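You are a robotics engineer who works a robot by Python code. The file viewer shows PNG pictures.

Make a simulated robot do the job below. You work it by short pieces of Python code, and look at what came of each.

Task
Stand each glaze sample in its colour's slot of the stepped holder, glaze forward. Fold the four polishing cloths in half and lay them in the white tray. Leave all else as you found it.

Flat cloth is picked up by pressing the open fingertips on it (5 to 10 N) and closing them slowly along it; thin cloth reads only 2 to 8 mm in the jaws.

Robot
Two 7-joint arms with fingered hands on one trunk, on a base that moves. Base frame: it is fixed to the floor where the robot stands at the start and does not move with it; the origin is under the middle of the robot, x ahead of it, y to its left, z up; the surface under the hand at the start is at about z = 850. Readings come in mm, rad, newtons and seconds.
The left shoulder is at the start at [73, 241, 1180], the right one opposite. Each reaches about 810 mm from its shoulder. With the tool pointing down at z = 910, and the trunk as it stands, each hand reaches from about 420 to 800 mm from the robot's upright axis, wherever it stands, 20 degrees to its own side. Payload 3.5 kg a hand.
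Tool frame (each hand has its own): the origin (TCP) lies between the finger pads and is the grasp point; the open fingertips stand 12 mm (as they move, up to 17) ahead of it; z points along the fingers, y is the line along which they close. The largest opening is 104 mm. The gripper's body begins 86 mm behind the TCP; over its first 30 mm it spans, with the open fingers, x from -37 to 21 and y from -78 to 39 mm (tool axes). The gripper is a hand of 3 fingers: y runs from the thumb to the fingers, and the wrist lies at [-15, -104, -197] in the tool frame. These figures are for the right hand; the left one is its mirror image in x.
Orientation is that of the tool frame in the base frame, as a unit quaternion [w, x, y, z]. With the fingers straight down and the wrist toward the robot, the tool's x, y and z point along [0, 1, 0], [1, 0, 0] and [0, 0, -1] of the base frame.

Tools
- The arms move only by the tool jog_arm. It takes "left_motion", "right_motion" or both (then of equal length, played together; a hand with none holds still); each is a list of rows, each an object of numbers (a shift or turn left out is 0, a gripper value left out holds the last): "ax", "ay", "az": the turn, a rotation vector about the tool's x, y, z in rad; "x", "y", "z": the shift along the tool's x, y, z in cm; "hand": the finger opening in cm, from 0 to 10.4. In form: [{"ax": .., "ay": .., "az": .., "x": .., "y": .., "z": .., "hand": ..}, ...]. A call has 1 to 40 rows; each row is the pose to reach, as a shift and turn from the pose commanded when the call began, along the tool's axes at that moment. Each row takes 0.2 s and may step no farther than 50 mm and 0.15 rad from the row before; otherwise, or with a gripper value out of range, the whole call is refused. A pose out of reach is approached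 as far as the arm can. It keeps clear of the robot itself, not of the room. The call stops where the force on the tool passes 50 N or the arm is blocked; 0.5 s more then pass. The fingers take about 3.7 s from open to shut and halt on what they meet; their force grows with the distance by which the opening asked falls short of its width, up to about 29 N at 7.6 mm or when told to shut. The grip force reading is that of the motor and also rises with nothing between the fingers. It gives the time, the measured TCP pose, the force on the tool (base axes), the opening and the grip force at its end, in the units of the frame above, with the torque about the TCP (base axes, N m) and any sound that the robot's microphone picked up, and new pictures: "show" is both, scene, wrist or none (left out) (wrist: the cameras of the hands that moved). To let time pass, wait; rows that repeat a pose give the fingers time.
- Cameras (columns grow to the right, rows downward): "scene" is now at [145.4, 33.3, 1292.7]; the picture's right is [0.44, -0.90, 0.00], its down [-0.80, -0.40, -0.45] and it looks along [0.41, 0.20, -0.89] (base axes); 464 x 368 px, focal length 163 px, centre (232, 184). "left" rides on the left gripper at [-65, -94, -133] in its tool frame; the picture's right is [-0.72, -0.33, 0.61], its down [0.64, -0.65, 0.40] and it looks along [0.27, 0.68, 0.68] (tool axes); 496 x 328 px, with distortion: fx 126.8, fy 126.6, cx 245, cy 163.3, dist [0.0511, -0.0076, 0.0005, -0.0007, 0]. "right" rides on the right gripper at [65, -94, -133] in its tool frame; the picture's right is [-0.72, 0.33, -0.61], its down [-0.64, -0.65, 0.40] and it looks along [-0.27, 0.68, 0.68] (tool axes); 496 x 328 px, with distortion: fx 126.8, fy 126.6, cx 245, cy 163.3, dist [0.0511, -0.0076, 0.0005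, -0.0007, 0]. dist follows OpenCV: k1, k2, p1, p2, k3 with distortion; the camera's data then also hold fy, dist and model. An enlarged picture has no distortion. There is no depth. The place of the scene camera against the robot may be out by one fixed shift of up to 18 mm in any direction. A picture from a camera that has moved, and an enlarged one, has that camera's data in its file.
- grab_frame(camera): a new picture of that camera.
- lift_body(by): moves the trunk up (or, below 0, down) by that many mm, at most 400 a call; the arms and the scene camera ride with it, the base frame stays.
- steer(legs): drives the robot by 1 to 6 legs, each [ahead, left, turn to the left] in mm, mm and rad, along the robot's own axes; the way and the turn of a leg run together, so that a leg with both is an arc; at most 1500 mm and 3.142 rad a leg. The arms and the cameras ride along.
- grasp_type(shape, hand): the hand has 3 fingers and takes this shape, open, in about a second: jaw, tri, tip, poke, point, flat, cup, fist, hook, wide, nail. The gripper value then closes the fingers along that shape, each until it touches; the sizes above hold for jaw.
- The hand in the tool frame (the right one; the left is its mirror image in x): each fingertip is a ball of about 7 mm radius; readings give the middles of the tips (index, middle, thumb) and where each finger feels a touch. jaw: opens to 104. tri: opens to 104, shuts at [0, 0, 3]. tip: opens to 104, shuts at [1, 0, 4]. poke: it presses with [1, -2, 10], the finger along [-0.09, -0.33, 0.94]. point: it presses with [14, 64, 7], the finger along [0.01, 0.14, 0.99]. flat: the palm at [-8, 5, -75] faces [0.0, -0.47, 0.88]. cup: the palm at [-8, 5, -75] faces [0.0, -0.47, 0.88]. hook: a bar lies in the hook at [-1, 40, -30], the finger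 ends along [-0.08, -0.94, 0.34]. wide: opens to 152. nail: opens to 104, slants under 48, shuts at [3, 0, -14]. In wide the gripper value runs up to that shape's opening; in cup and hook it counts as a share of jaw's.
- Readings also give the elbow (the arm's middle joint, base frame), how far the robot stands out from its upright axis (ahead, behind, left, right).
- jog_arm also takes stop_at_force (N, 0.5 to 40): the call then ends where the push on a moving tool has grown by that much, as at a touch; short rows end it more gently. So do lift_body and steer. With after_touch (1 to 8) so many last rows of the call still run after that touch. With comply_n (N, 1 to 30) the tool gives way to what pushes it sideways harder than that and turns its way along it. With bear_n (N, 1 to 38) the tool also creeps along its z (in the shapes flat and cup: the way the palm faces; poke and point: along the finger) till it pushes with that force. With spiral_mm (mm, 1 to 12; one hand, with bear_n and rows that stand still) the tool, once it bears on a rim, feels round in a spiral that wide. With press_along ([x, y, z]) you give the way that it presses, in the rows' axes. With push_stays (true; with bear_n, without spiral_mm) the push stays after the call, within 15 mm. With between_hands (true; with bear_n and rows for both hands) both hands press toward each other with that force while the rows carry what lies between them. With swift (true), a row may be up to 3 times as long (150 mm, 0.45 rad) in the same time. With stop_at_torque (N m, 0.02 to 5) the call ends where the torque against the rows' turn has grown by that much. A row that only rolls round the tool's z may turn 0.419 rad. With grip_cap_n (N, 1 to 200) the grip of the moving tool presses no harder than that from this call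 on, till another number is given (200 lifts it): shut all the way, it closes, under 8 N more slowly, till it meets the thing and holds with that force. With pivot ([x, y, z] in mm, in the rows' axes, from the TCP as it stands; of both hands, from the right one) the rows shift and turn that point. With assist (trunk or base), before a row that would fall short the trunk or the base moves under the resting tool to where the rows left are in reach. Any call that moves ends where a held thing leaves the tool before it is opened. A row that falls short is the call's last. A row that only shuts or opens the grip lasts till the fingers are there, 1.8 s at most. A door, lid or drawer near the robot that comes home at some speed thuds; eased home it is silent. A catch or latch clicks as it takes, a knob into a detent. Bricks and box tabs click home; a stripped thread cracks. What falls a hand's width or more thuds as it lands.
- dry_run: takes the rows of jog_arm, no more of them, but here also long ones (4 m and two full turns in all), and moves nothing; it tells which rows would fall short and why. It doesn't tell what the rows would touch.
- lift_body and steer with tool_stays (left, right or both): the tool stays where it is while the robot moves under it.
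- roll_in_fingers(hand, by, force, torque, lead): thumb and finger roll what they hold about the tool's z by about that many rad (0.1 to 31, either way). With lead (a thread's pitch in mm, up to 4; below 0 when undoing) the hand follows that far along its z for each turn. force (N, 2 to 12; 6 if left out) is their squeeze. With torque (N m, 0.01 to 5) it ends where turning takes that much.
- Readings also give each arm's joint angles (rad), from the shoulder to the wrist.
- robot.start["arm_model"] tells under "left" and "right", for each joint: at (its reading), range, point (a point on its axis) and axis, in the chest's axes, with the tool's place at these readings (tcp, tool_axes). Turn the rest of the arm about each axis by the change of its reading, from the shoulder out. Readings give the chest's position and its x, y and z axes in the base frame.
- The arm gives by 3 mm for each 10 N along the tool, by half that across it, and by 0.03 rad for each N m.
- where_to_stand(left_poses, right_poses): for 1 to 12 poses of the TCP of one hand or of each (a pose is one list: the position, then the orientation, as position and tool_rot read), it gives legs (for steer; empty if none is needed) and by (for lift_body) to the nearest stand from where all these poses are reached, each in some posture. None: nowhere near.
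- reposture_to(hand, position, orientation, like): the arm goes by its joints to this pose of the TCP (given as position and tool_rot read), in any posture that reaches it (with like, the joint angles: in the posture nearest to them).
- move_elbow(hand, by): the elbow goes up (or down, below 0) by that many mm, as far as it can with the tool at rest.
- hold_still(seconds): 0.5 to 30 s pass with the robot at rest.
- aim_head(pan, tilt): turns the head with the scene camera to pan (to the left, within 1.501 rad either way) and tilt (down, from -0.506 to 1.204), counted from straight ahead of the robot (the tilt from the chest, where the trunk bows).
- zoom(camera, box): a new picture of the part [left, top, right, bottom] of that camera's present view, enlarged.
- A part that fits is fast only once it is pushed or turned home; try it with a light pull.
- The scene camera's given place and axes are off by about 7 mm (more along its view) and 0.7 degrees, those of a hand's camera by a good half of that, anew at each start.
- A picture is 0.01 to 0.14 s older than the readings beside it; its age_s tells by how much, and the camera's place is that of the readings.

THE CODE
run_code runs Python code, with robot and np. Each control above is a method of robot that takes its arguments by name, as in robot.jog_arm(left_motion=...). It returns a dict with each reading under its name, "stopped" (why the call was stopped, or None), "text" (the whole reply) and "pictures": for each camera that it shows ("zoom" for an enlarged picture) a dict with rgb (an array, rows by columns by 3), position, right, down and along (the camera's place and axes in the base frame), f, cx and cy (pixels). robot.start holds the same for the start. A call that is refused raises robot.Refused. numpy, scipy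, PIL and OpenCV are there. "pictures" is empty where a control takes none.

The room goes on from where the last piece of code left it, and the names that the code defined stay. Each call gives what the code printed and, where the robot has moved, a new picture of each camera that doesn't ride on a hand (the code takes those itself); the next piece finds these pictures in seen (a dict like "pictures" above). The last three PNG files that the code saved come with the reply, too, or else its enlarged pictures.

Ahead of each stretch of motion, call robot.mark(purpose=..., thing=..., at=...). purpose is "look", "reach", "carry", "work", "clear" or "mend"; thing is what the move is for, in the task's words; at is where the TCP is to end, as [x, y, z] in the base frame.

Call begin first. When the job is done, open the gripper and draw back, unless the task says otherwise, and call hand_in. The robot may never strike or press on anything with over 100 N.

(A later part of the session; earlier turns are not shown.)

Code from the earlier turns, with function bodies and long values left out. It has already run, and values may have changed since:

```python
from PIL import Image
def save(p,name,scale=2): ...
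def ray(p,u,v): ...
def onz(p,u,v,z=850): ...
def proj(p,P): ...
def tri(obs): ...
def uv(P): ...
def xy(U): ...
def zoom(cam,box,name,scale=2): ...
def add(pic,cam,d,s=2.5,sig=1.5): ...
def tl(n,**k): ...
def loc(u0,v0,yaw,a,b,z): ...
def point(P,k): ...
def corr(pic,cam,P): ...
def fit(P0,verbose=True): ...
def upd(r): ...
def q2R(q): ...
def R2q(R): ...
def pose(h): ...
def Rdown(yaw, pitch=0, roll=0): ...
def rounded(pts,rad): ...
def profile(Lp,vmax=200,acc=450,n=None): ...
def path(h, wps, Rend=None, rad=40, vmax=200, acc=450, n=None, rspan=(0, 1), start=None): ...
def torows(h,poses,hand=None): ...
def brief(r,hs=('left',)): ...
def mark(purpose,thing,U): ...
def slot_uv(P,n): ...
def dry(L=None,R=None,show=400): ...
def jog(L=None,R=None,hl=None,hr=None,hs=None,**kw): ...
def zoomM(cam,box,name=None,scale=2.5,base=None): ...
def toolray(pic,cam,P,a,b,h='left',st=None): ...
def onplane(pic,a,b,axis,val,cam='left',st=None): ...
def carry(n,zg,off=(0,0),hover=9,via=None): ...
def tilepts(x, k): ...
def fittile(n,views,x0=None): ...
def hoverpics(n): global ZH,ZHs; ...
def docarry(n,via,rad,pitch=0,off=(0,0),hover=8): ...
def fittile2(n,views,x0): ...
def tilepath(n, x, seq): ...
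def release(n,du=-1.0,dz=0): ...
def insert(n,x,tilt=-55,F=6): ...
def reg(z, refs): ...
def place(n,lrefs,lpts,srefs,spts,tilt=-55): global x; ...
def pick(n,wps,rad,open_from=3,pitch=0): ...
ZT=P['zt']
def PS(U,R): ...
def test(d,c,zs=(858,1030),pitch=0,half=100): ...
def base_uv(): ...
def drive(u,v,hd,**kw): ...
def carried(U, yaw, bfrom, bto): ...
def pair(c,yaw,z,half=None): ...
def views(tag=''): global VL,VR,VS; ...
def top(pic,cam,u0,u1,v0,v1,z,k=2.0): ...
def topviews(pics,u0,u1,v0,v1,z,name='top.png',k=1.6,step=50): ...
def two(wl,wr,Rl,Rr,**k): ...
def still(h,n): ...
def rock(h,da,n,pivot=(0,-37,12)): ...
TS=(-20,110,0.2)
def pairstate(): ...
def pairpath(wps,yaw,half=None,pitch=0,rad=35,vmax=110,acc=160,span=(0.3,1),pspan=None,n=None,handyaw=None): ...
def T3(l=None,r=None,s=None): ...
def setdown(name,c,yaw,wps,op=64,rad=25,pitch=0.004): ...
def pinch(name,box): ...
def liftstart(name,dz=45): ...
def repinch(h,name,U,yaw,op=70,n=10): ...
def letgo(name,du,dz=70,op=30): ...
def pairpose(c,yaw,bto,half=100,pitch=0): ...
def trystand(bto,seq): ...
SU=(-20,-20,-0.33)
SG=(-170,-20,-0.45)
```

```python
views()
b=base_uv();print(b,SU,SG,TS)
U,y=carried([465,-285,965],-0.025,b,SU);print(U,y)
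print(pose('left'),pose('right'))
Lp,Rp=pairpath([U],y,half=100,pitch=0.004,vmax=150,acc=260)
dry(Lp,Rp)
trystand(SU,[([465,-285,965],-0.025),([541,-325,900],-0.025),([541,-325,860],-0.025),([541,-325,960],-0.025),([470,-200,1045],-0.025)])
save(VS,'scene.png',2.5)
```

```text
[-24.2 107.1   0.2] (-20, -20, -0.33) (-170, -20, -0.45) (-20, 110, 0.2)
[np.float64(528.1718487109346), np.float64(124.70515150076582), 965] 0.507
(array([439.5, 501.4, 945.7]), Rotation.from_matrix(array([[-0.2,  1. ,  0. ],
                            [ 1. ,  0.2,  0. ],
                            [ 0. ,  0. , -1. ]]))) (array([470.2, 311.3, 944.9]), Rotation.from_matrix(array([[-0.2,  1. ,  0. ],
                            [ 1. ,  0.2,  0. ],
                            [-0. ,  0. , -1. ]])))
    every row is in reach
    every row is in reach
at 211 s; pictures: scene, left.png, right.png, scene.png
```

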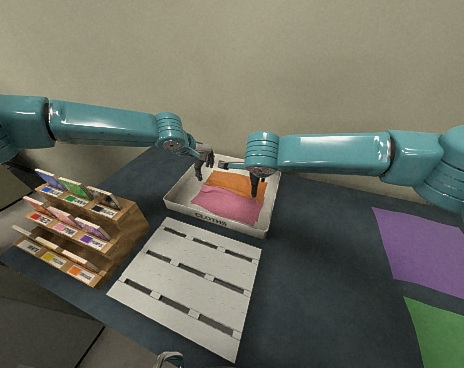

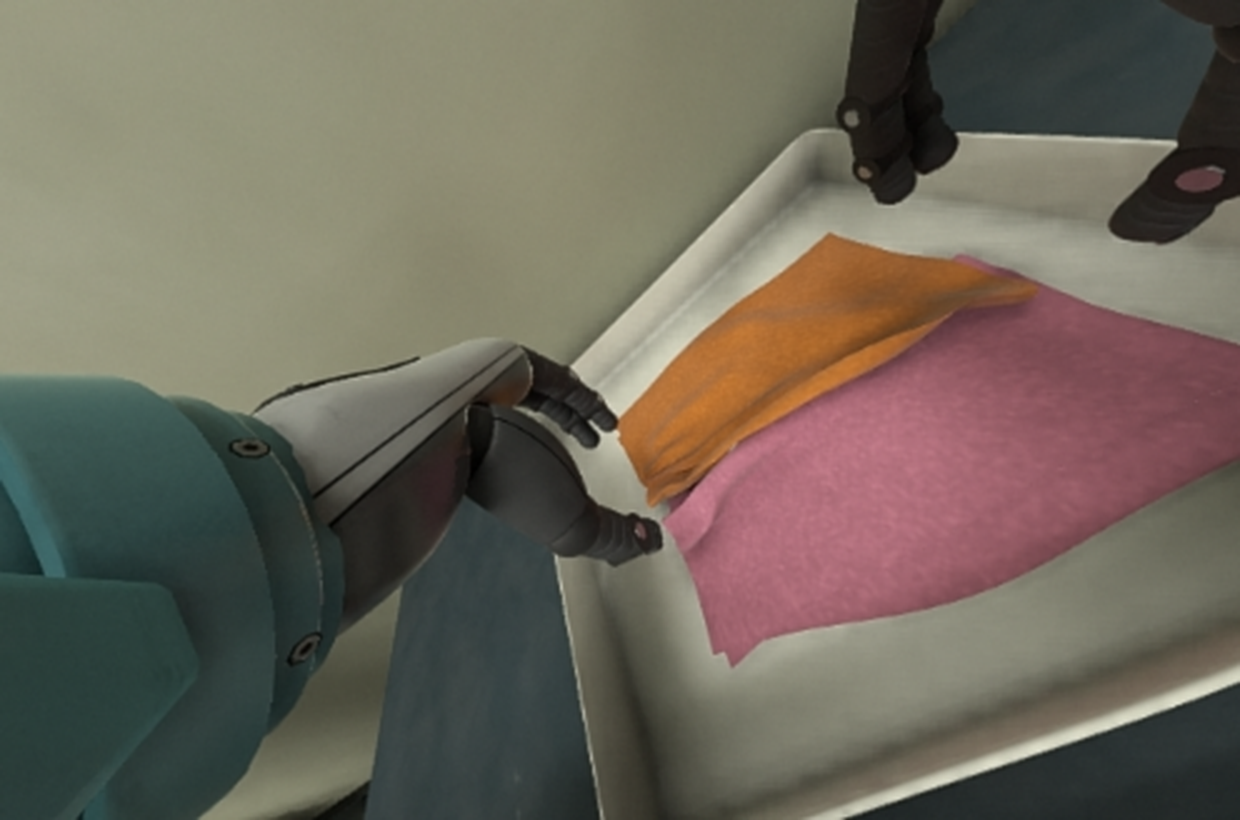

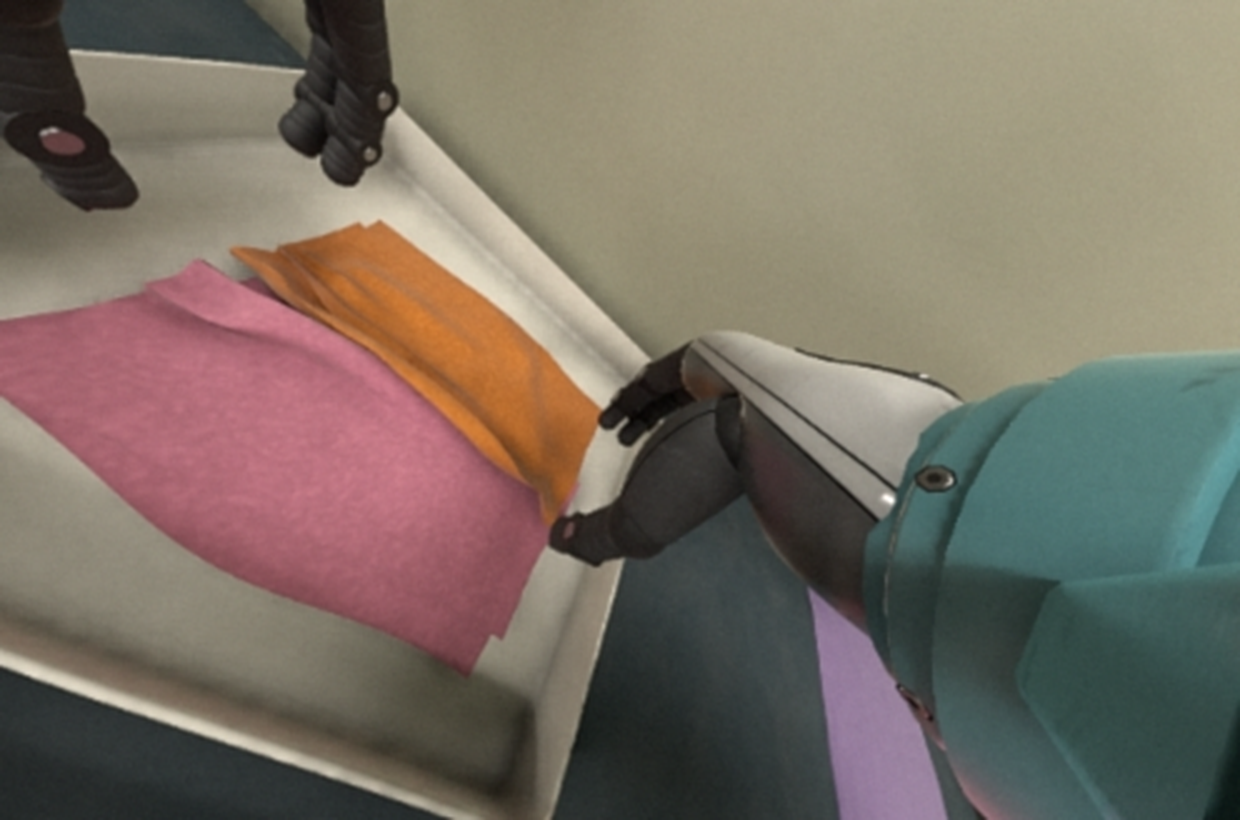

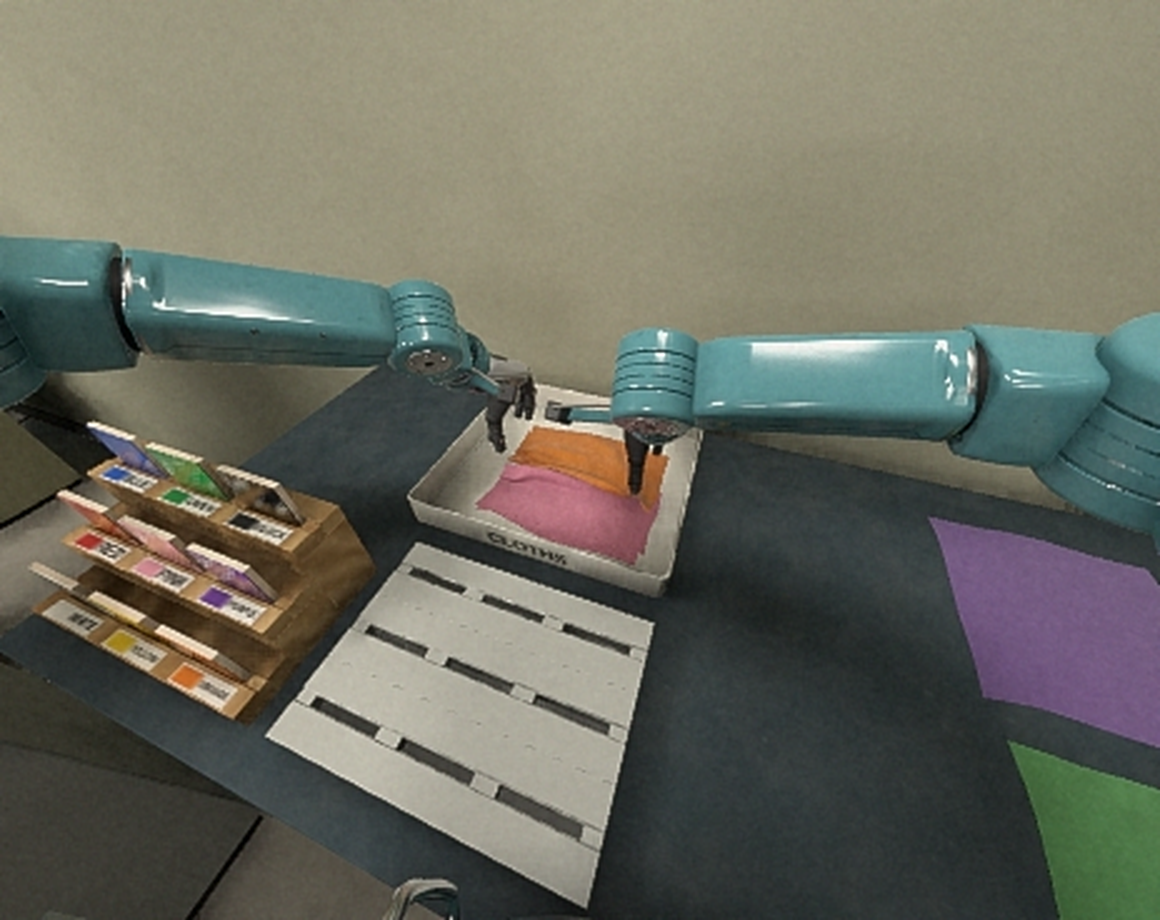

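```python
c0,y0,h0,_=pairstate()
Uend,yend=carried(c0,y0,SU,base_uv())
print(Uend,yend)
mark('reach','purple polishing cloth',[541-0,-225,864])
r=drive(*SU)
print(pairstate())
views();topviews([(VS,'scene'),(VL,'left'),(VR,'right')],90,700,-500,-150,ZT+1,k=1.4)
save(VS,'scene.png',2.5)
```

```text
[np.float64(556.3036713324681), np.float64(-139.71150073705806), np.float64(945.3)] -0.5938884182064743
t 213.1 stopped: None
  left uvz [611.5 -63.8 945.5] rot(mrad) [-21.2  -3.8 564.6] F [0.2 0.1 0.1] M [-16.  65. -20.] gap 60.8 grip 0.1 elbow [ 420.5  250.6 1225. ]
  right uvz [ 502.7 -222.1  945.5] rot(mrad) [-29.4  -7.6 560.2] F [ 0.5  0.2 -0.2] M [-35.  28. -10.] gap 58.5 grip 0.1 elbow [ 243.1 -403.4 1188. ]
base [-19.7 -22.7] -0.331
(array([ 557.1, -143. ,  945.5]), np.float64(-0.6017329820616149), np.float64(96.04165762834376), np.float64(0.0))
at 213 s; pictures: scene, right.png, top.png, scene.png
```

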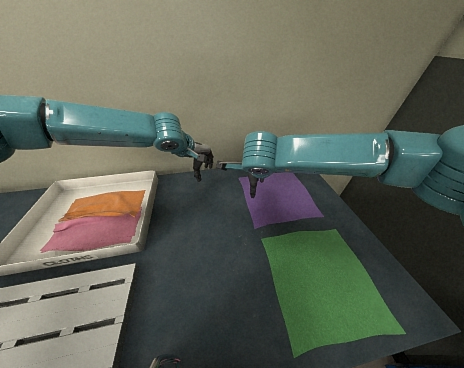

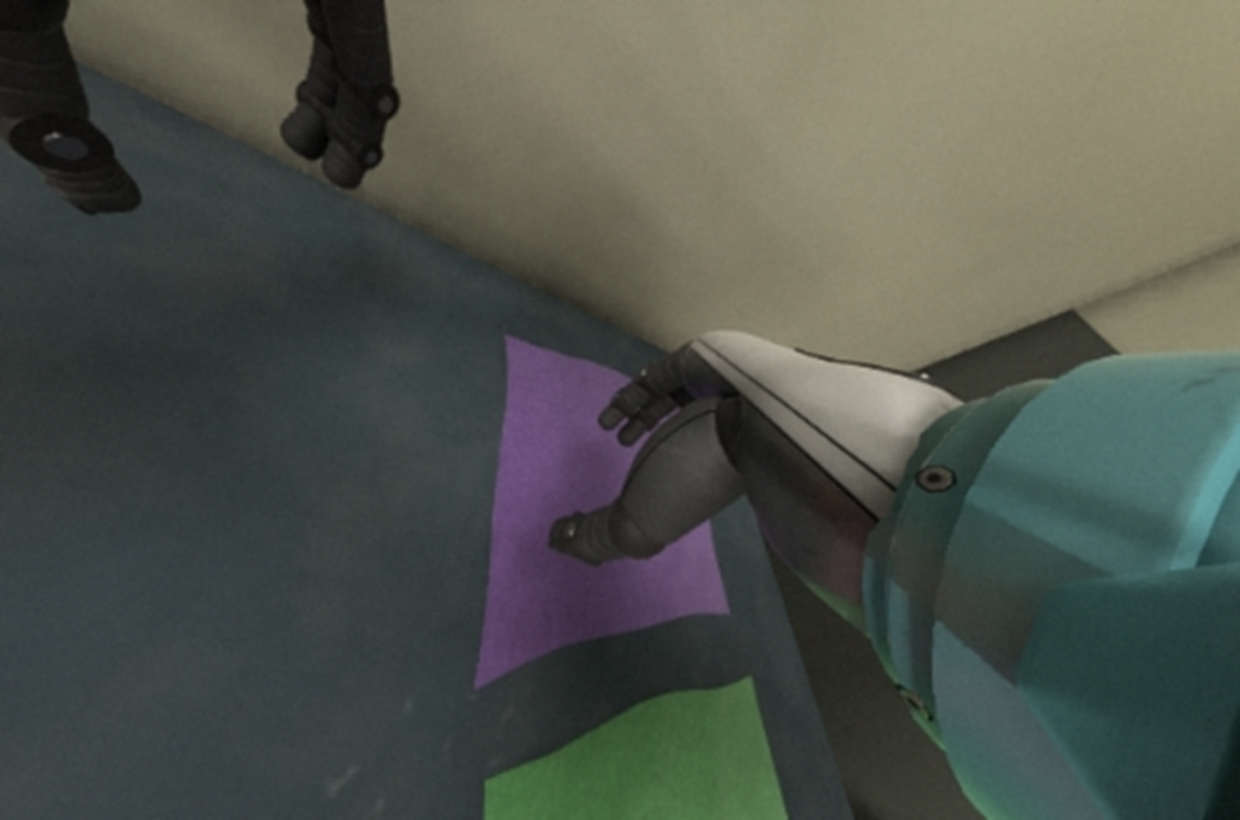

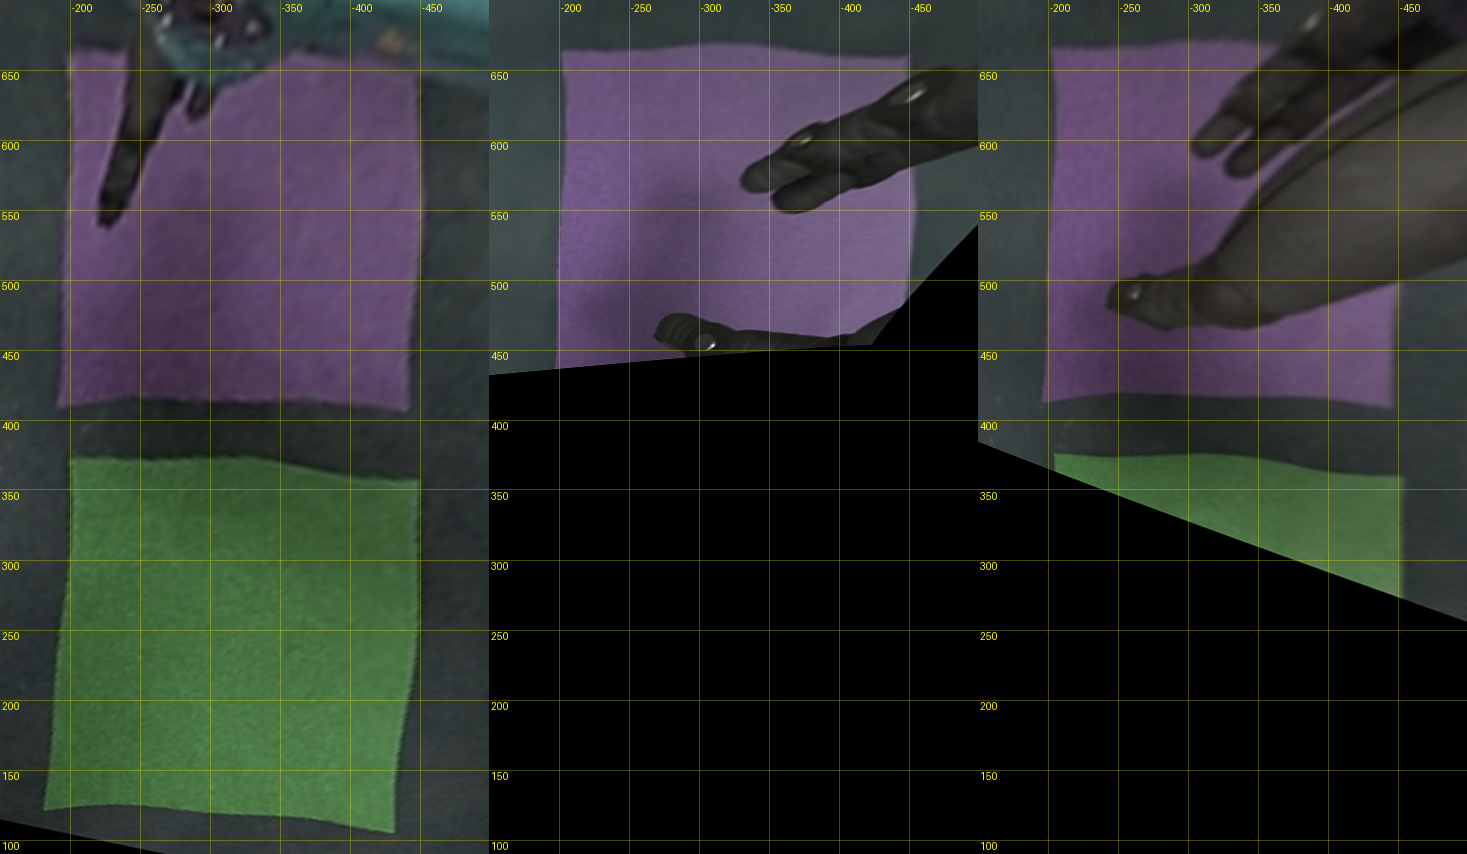

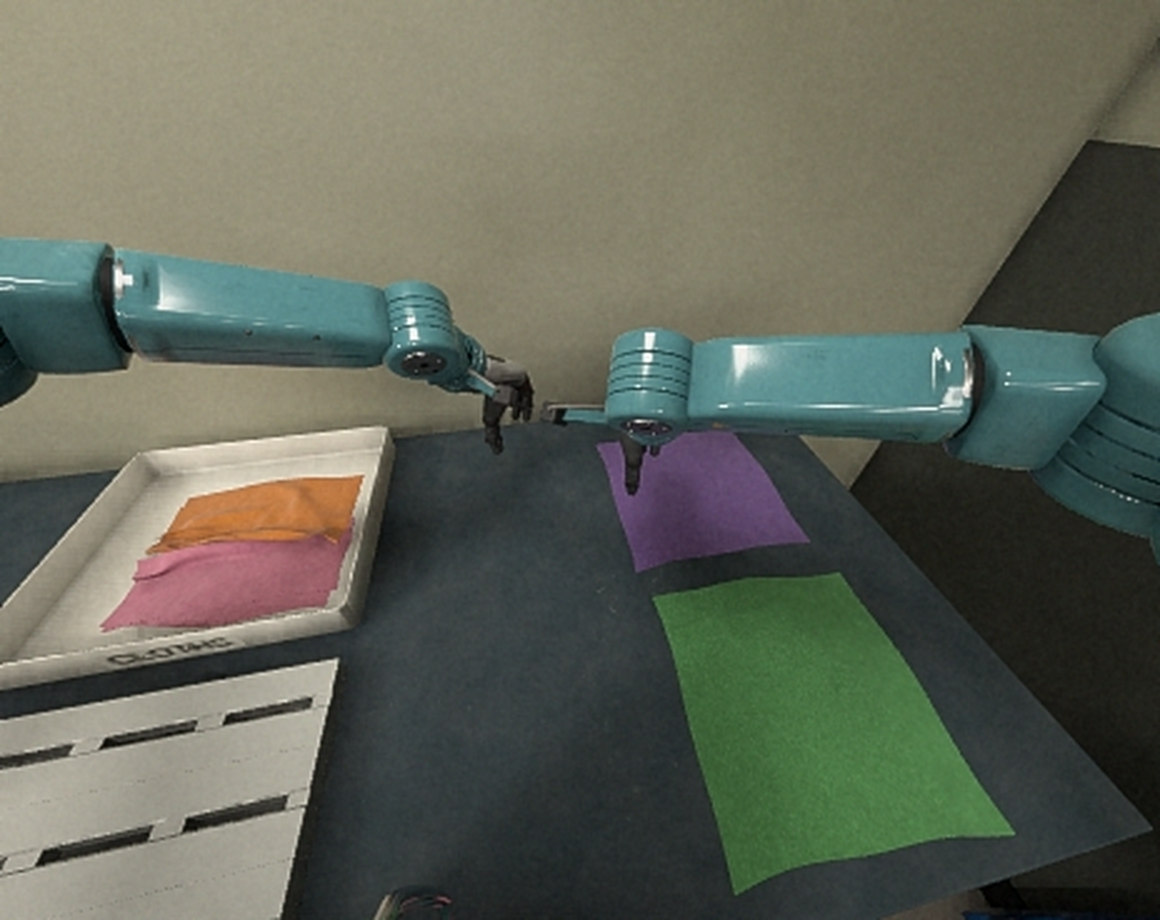

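```python
c=[541,-325];yaw=-0.022
Lp,Rp=pairpath([[541,-322,915],[c[0],c[1],864]],yaw,half=99,pitch=0.004,rad=35,vmax=170,acc=260,span=(0,0.8))
d=dry(Lp,Rp);print(len(Lp))
assert 'every row is in reach' in d['text']
mark('reach','purple polishing cloth',uv(Lp[-1][0]))
r=jog(Lp,Rp,hl=64,hr=64,grip_cap_n=22)
r=jog(still('left',4),still('right',4),bear_n=6)
print(r['left_fingertips'],r['right_fingertips'])
views();topviews([(VS,'scene'),(VL,'left'),(VR,'right')],390,690,-480,-170,ZT+1,k=1.5)
```

```text
every row is in reach
10
t 215.6 stopped: None
  left uvz [ 543.  -227.2  863.9] rot(mrad) [ 8.7 -1.9 19.4] F [-0.1 -0.6  0.4] M [84. 53. 50.] gap 65.0 grip 0.0 elbow [ 400.1   51.2 1155. ]
  right uvz [ 539.  -425.5  863.8] rot(mrad) [ 2.8  0.3 19.4] F [-0.3  0.3  0.5] M [-48. -30.   0.] gap 63.5 grip 0.0 elbow [ 173.6 -493.3 1145. ]
   ["left joints allow a turn about the tool's z of: [1.047, -0.698]", "right joints allow a turn about the tool's z of: [1.571, -0.175]"]
t 216.9 stopped: None
  left uvz [ 543.2 -227.6  861.7] rot(mrad) [ 1.9 -4.1 22.2] F [-0.3  0.4  6.1] M [67. 26. 40.] gap 65.7 grip 0.0 elbow [ 399.9   50.2 1153. ]
  right uvz [ 539.2 -425.3  861.3] rot(mrad) [-2.8 -0.3 22.2] F [0.2 0.1 5.6] M [-124.  131.  -30.] gap 63.1 grip 0.0 elbow [ 173.6 -493.3 1143. ]
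   ['left_mean force: [0.02, -0.25, 3.94]', 'right_mean force: [-0.26, -0.03, 3.77]', "left joints allow a turn about the tool's z of: [1.047, -0.698]", "right joints allow a turn about the tool's z of: [1.571, -0.175]"]
[[-6.4, 38.9, 3.6], [11.1, 39.3, 3.7], [0.1, -40.1, 2.7]] [[6.0, 39.0, 3.5], [-10.2, 38.7, 2.9], [0.0, -40.3, 3.2]]
at 217 s; pictures: scene, left.png, right.png, top.png
```

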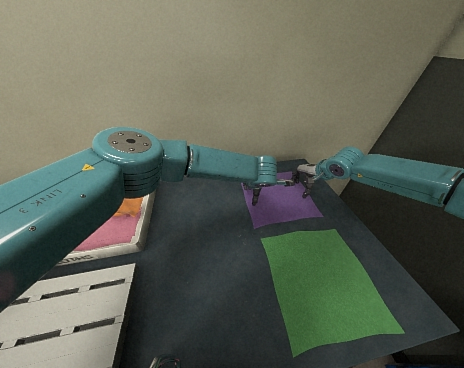

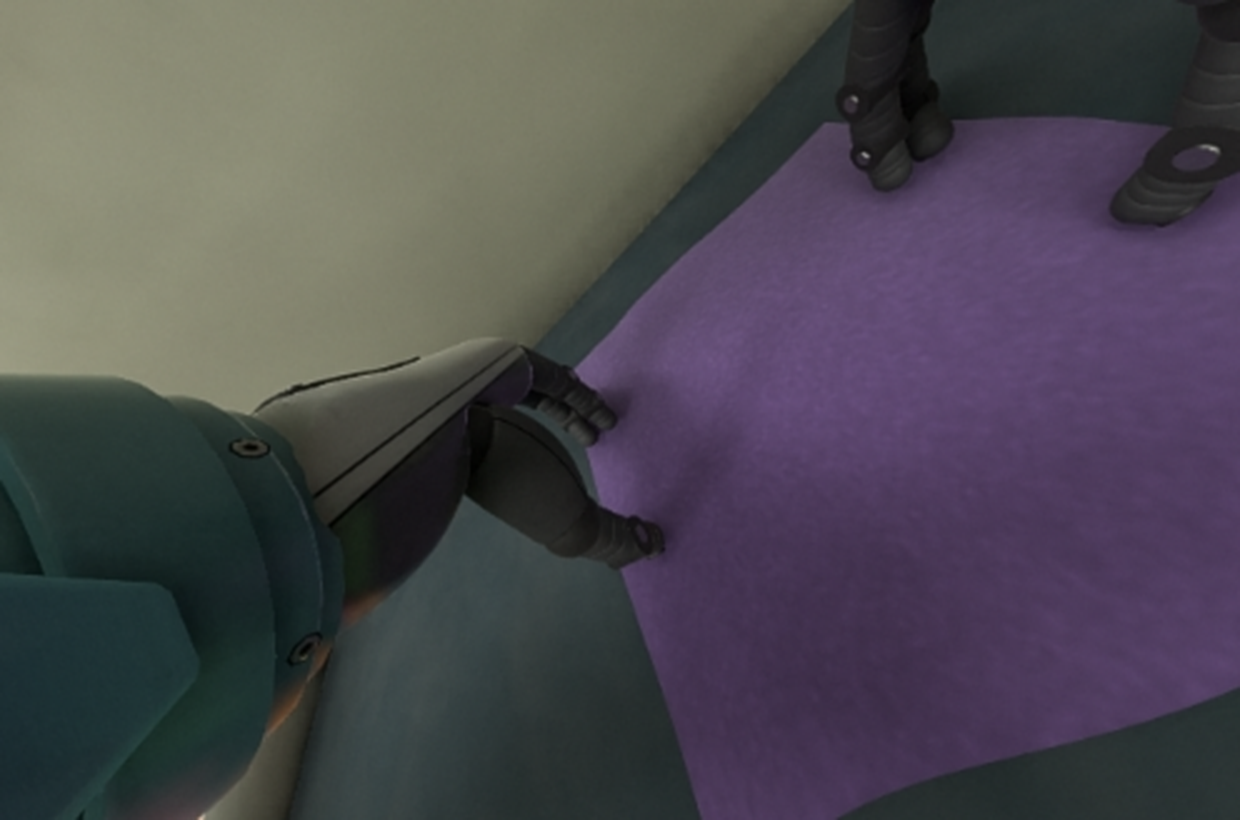

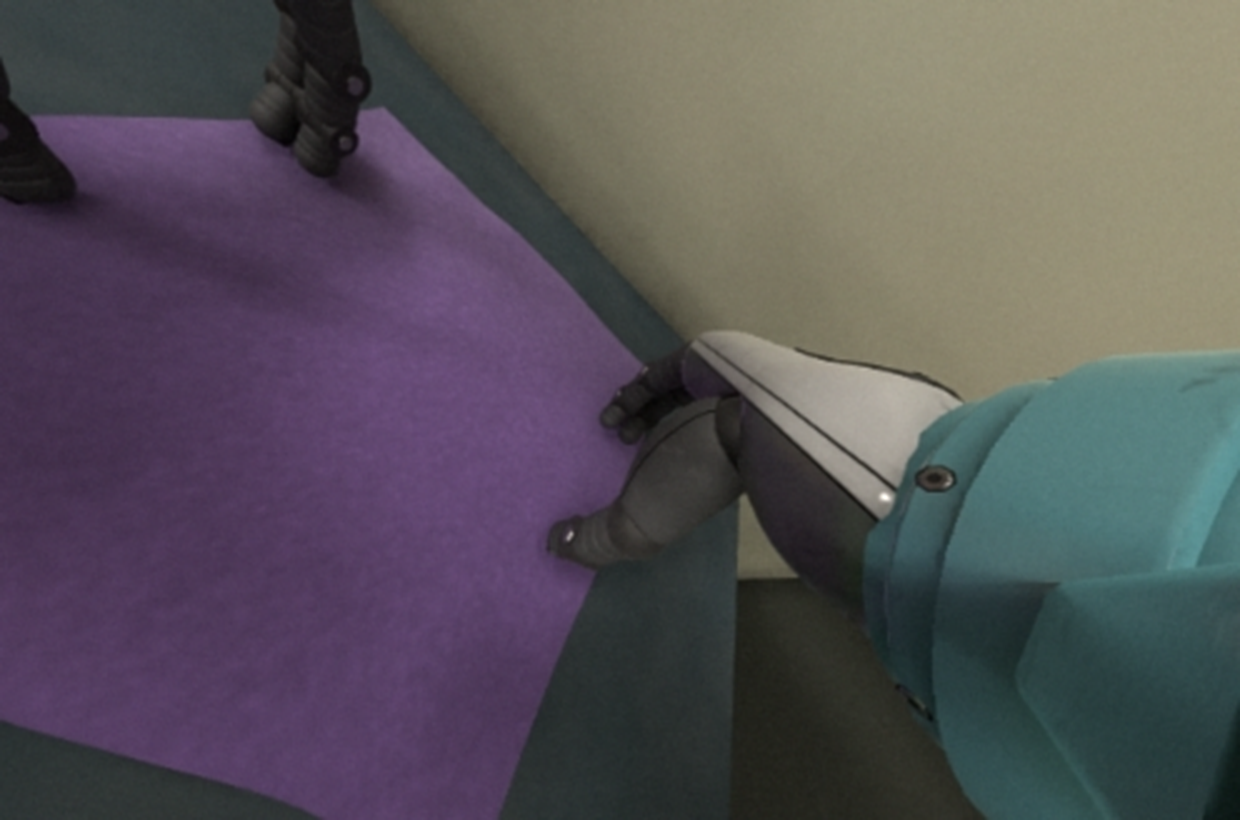

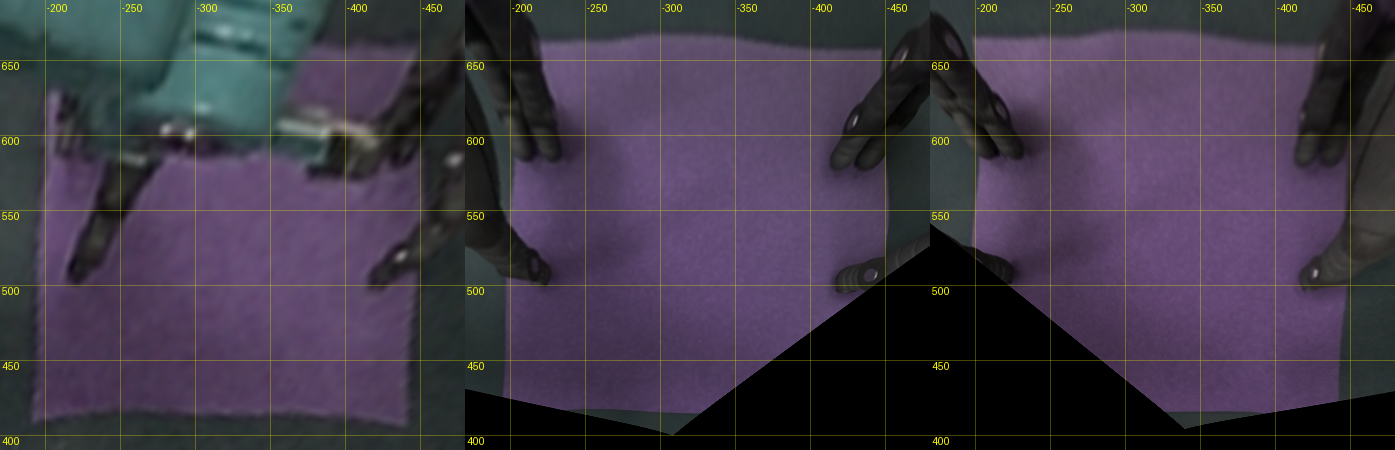

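```python
mark('work','purple polishing cloth',uv(pose('left')[0]))
hs=[None,0,0,0]
r=jog(still('left',4),still('right',4),hl=hs,hr=hs,bear_n=6)
print(r['left_fingertips'],r['right_fingertips'])
views();topviews([(VS,'scene'),(VL,'left'),(VR,'right')],390,690,-480,-170,ZT+1,k=1.5)
```

```text
t 223.0 stopped: None
  left uvz [ 544.3 -226.9  862.9] rot(mrad) [ 1.9 -4.1 19.4] F [2.2 0.9 4.9] M [51. -1. 50.] gap 0.0 grip 21.9 elbow [ 400.1   51.2 1153. ]
  right uvz [ 539.9 -423.4  860.3] rot(mrad) [-1.6  1.2 19.4] F [1.9 1.3 6.3] M [-28.  58. -20.] gap 9.1 grip 21.8 elbow [ 174.8 -492.6 1142. ]
   ['left_mean force: [1.52, 0.18, 6.14]', 'right_mean force: [0.89, 0.53, 5.76]', "left joints allow a turn about the tool's z of: [1.047, -0.698]", "right joints allow a turn about the tool's z of: [1.571, -0.175]"]
[[-8.1, 5.1, 5.3], [11.4, 3.8, 3.8], [1.5, 1.6, 1.5]] [[6.0, 7.4, 3.3], [-10.6, 18.5, 2.8], [-1.4, 7.8, -2.8]]
at 224 s; pictures: scene, left.png, right.png, top.png
```

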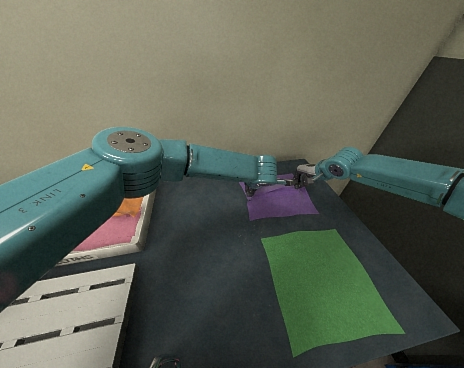

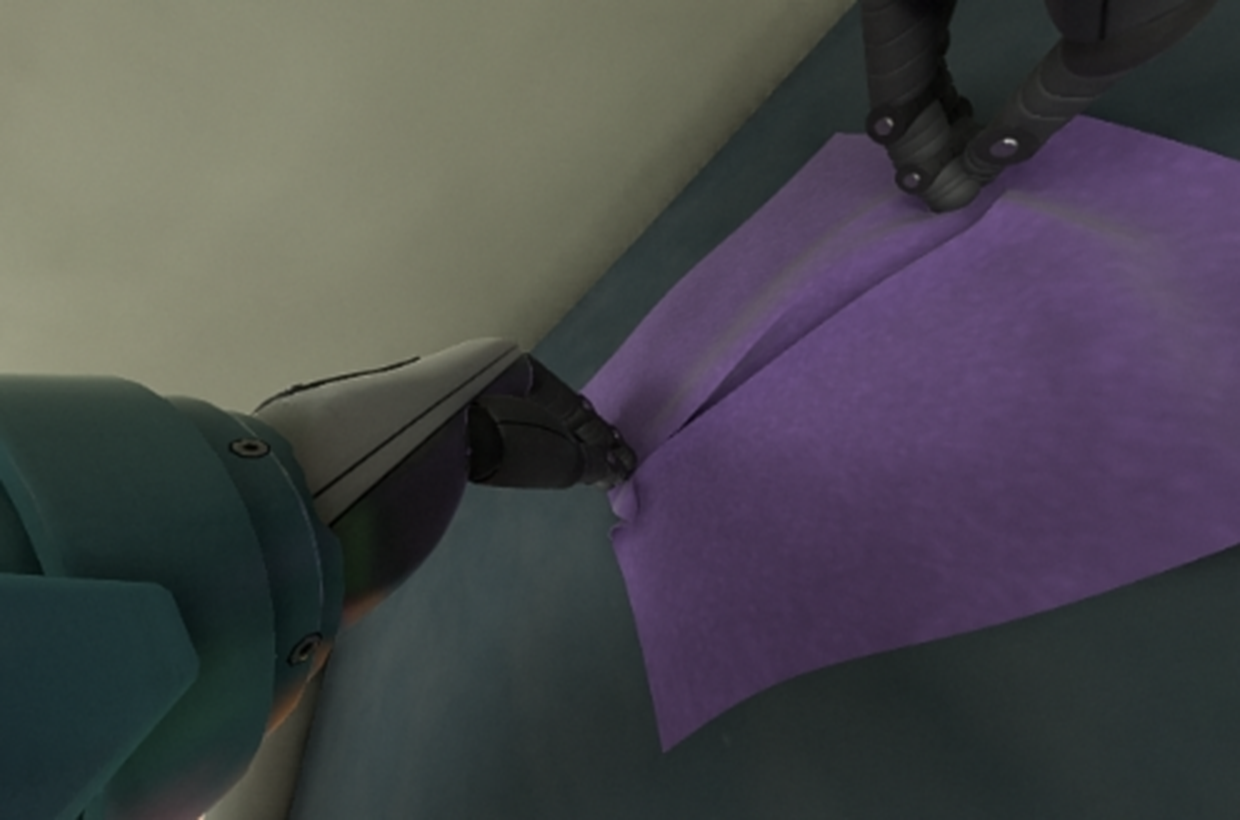

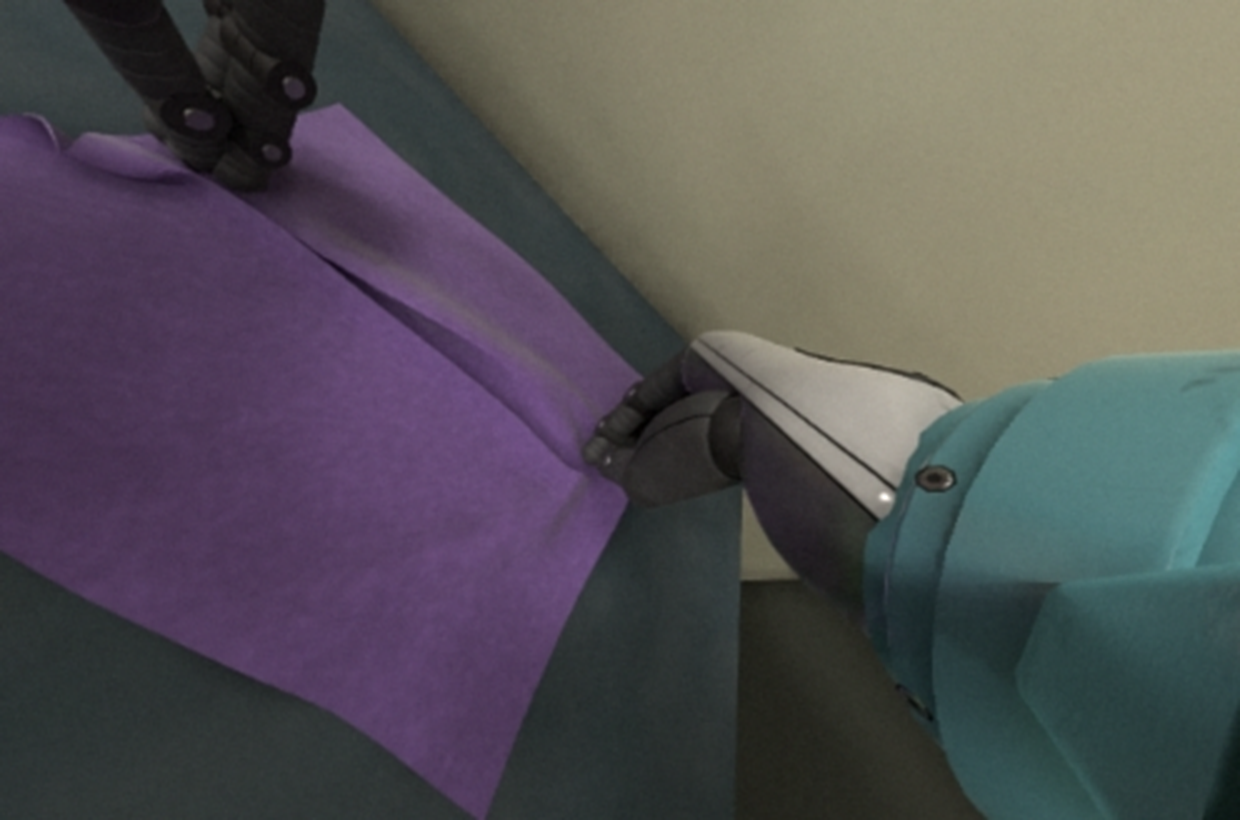

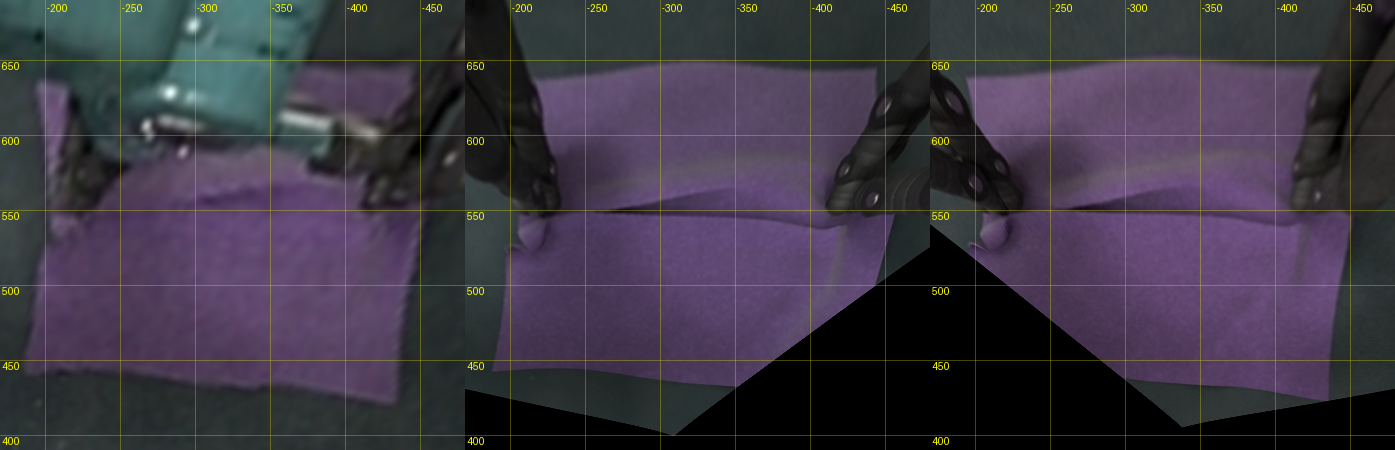

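```python
z=robot.zoom(camera='right',box=[0,20,150,110])['pictures']['zoom'];save(z,'z1.png',2)
z=robot.zoom(camera='left',box=[335,30,465,115])['pictures']['zoom'];save(z,'z2.png',2)
za=robot.zoom(camera='left',box=[215,155,285,225])['pictures']['zoom']['rgb'];zb=robot.zoom(camera='right',box=[205,150,275,220])['pictures']['zoom']['rgb']
print(za.shape,zb.shape)
hh=min(za.shape[0],zb.shape[0])
Image.fromarray(np.concatenate([za[:hh],zb[:hh]],1)).resize((1400,700)).save('z3.png')
```

```text
(324, 496, 3) (324, 496, 3)
at 227 s; pictures: z1.png, z2.png, z3.png
```

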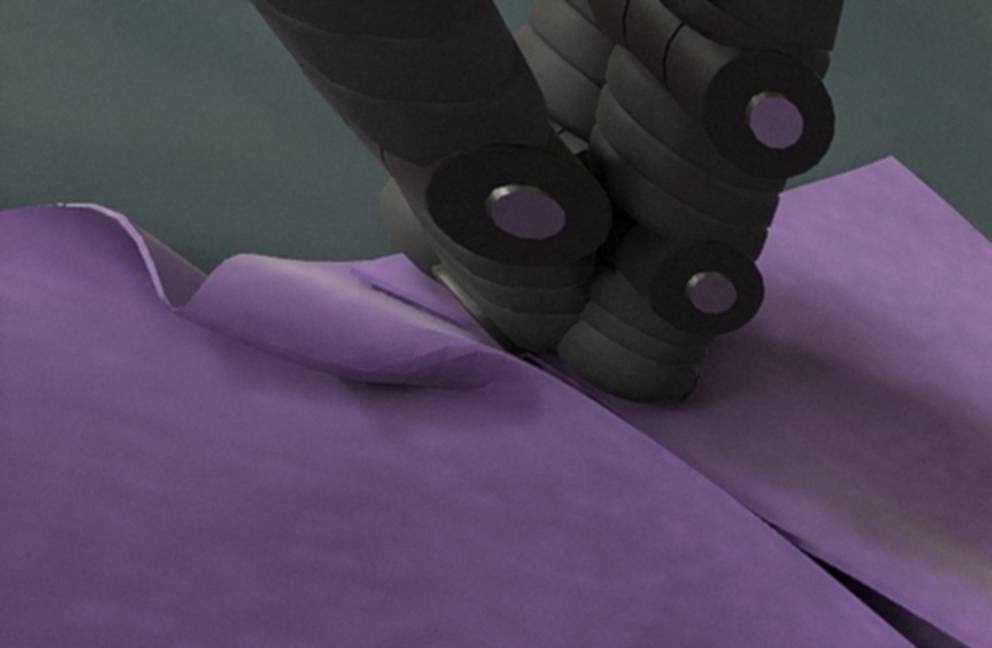

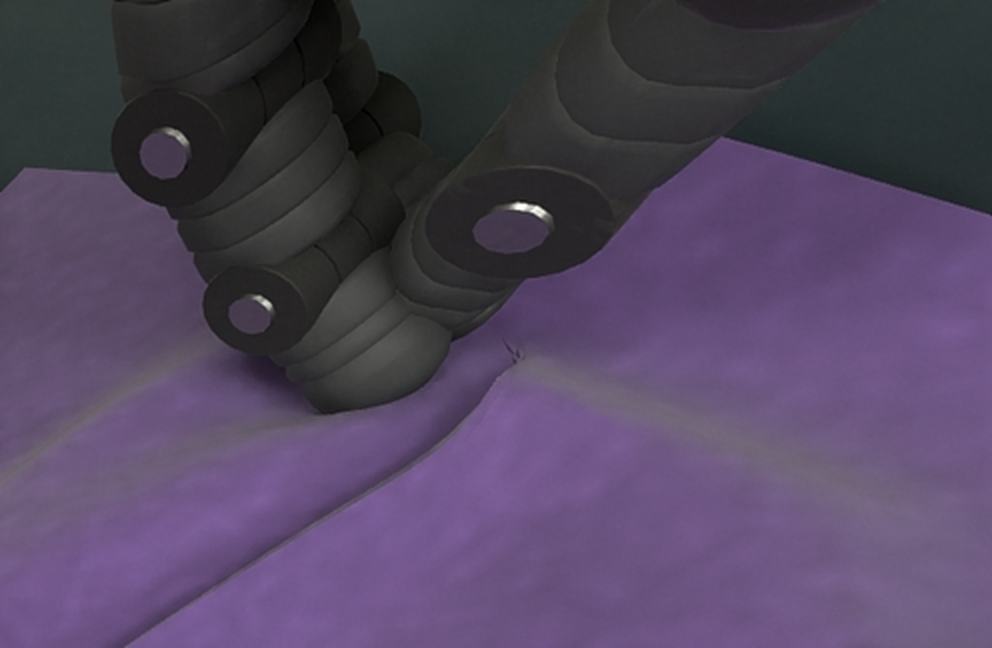

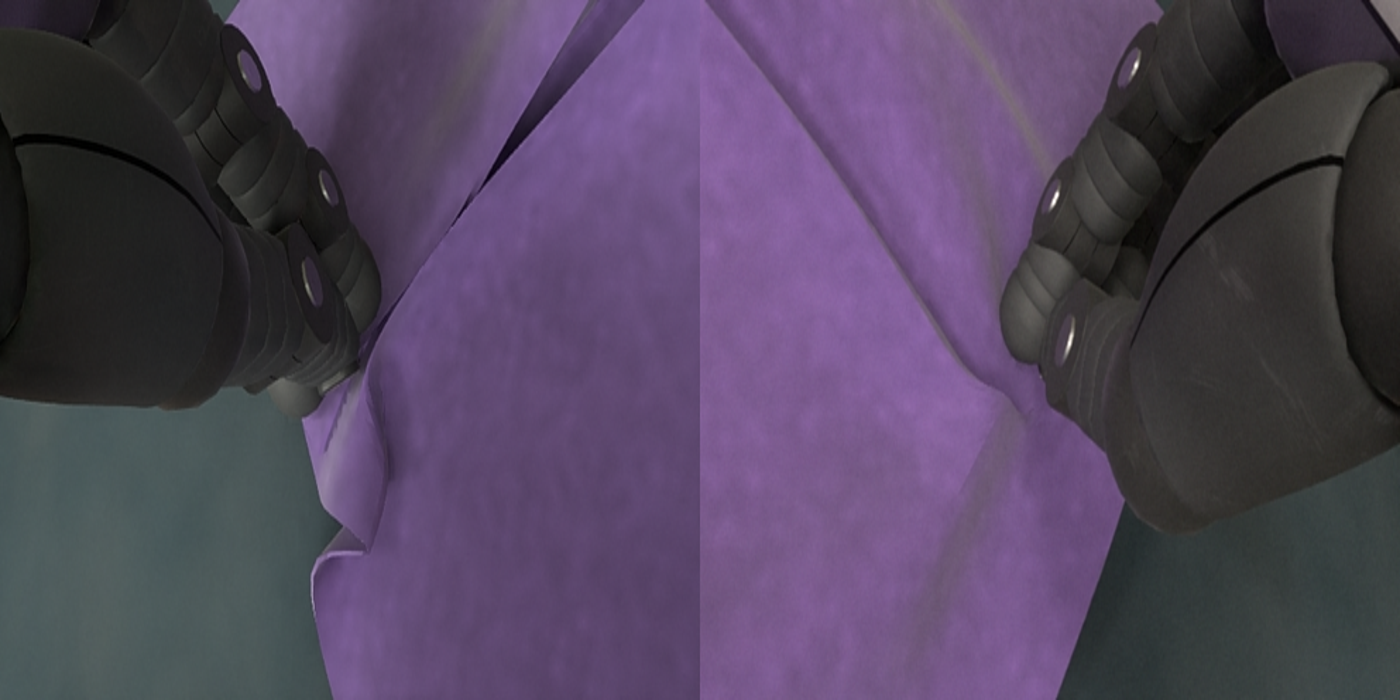

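```python
r=liftstart('purple',25)
z=robot.zoom(camera='right',box=[0,20,150,110])['pictures']['zoom'];z2=robot.zoom(camera='left',box=[335,30,465,115])['pictures']['zoom']
Image.fromarray(np.concatenate([z['rgb'],z2['rgb']],1)).resize((1600,522)).save('z1.png')
```

```text
t 228.5 stopped: stopped in row 2 (left hand): the held thing left the tool; the commanded pose is now the measured one
  left uvz [ 543.2 -227.5  863.3] rot(mrad) [ 7.5 -3.4 22.2] F [0.8 0.  0.1] M [-15. 116.   0.] gap 0.0 grip 17.2 elbow [ 400.1   51.2 1154. ]
  right uvz [ 539.2 -424.2  861.4] rot(mrad) [ 2.8  0.3 22.2] F [1.3 1.3 1.6] M [-130.   60.  -50.] gap 7.2 grip 16.8 elbow [ 173.9 -492.4 1143. ]
   ["left joints allow a turn about the tool's z of: [1.047, -0.698]", "right joints allow a turn about the tool's z of: [1.571, -0.175]", 'stopped in row 2 (left hand): the held thing left the tool; the commanded pose is now the measured one']
[[-8.1, 5.1, 5.3], [11.7, 3.6, 3.6], [1.8, 2.5, 2.2]] [[6.9, 6.9, 3.0], [-11.5, 18.9, 2.9], [-2.0, 8.5, -3.0]]
at 231 s; pictures: scene, left.png, right.png, z1.png
```

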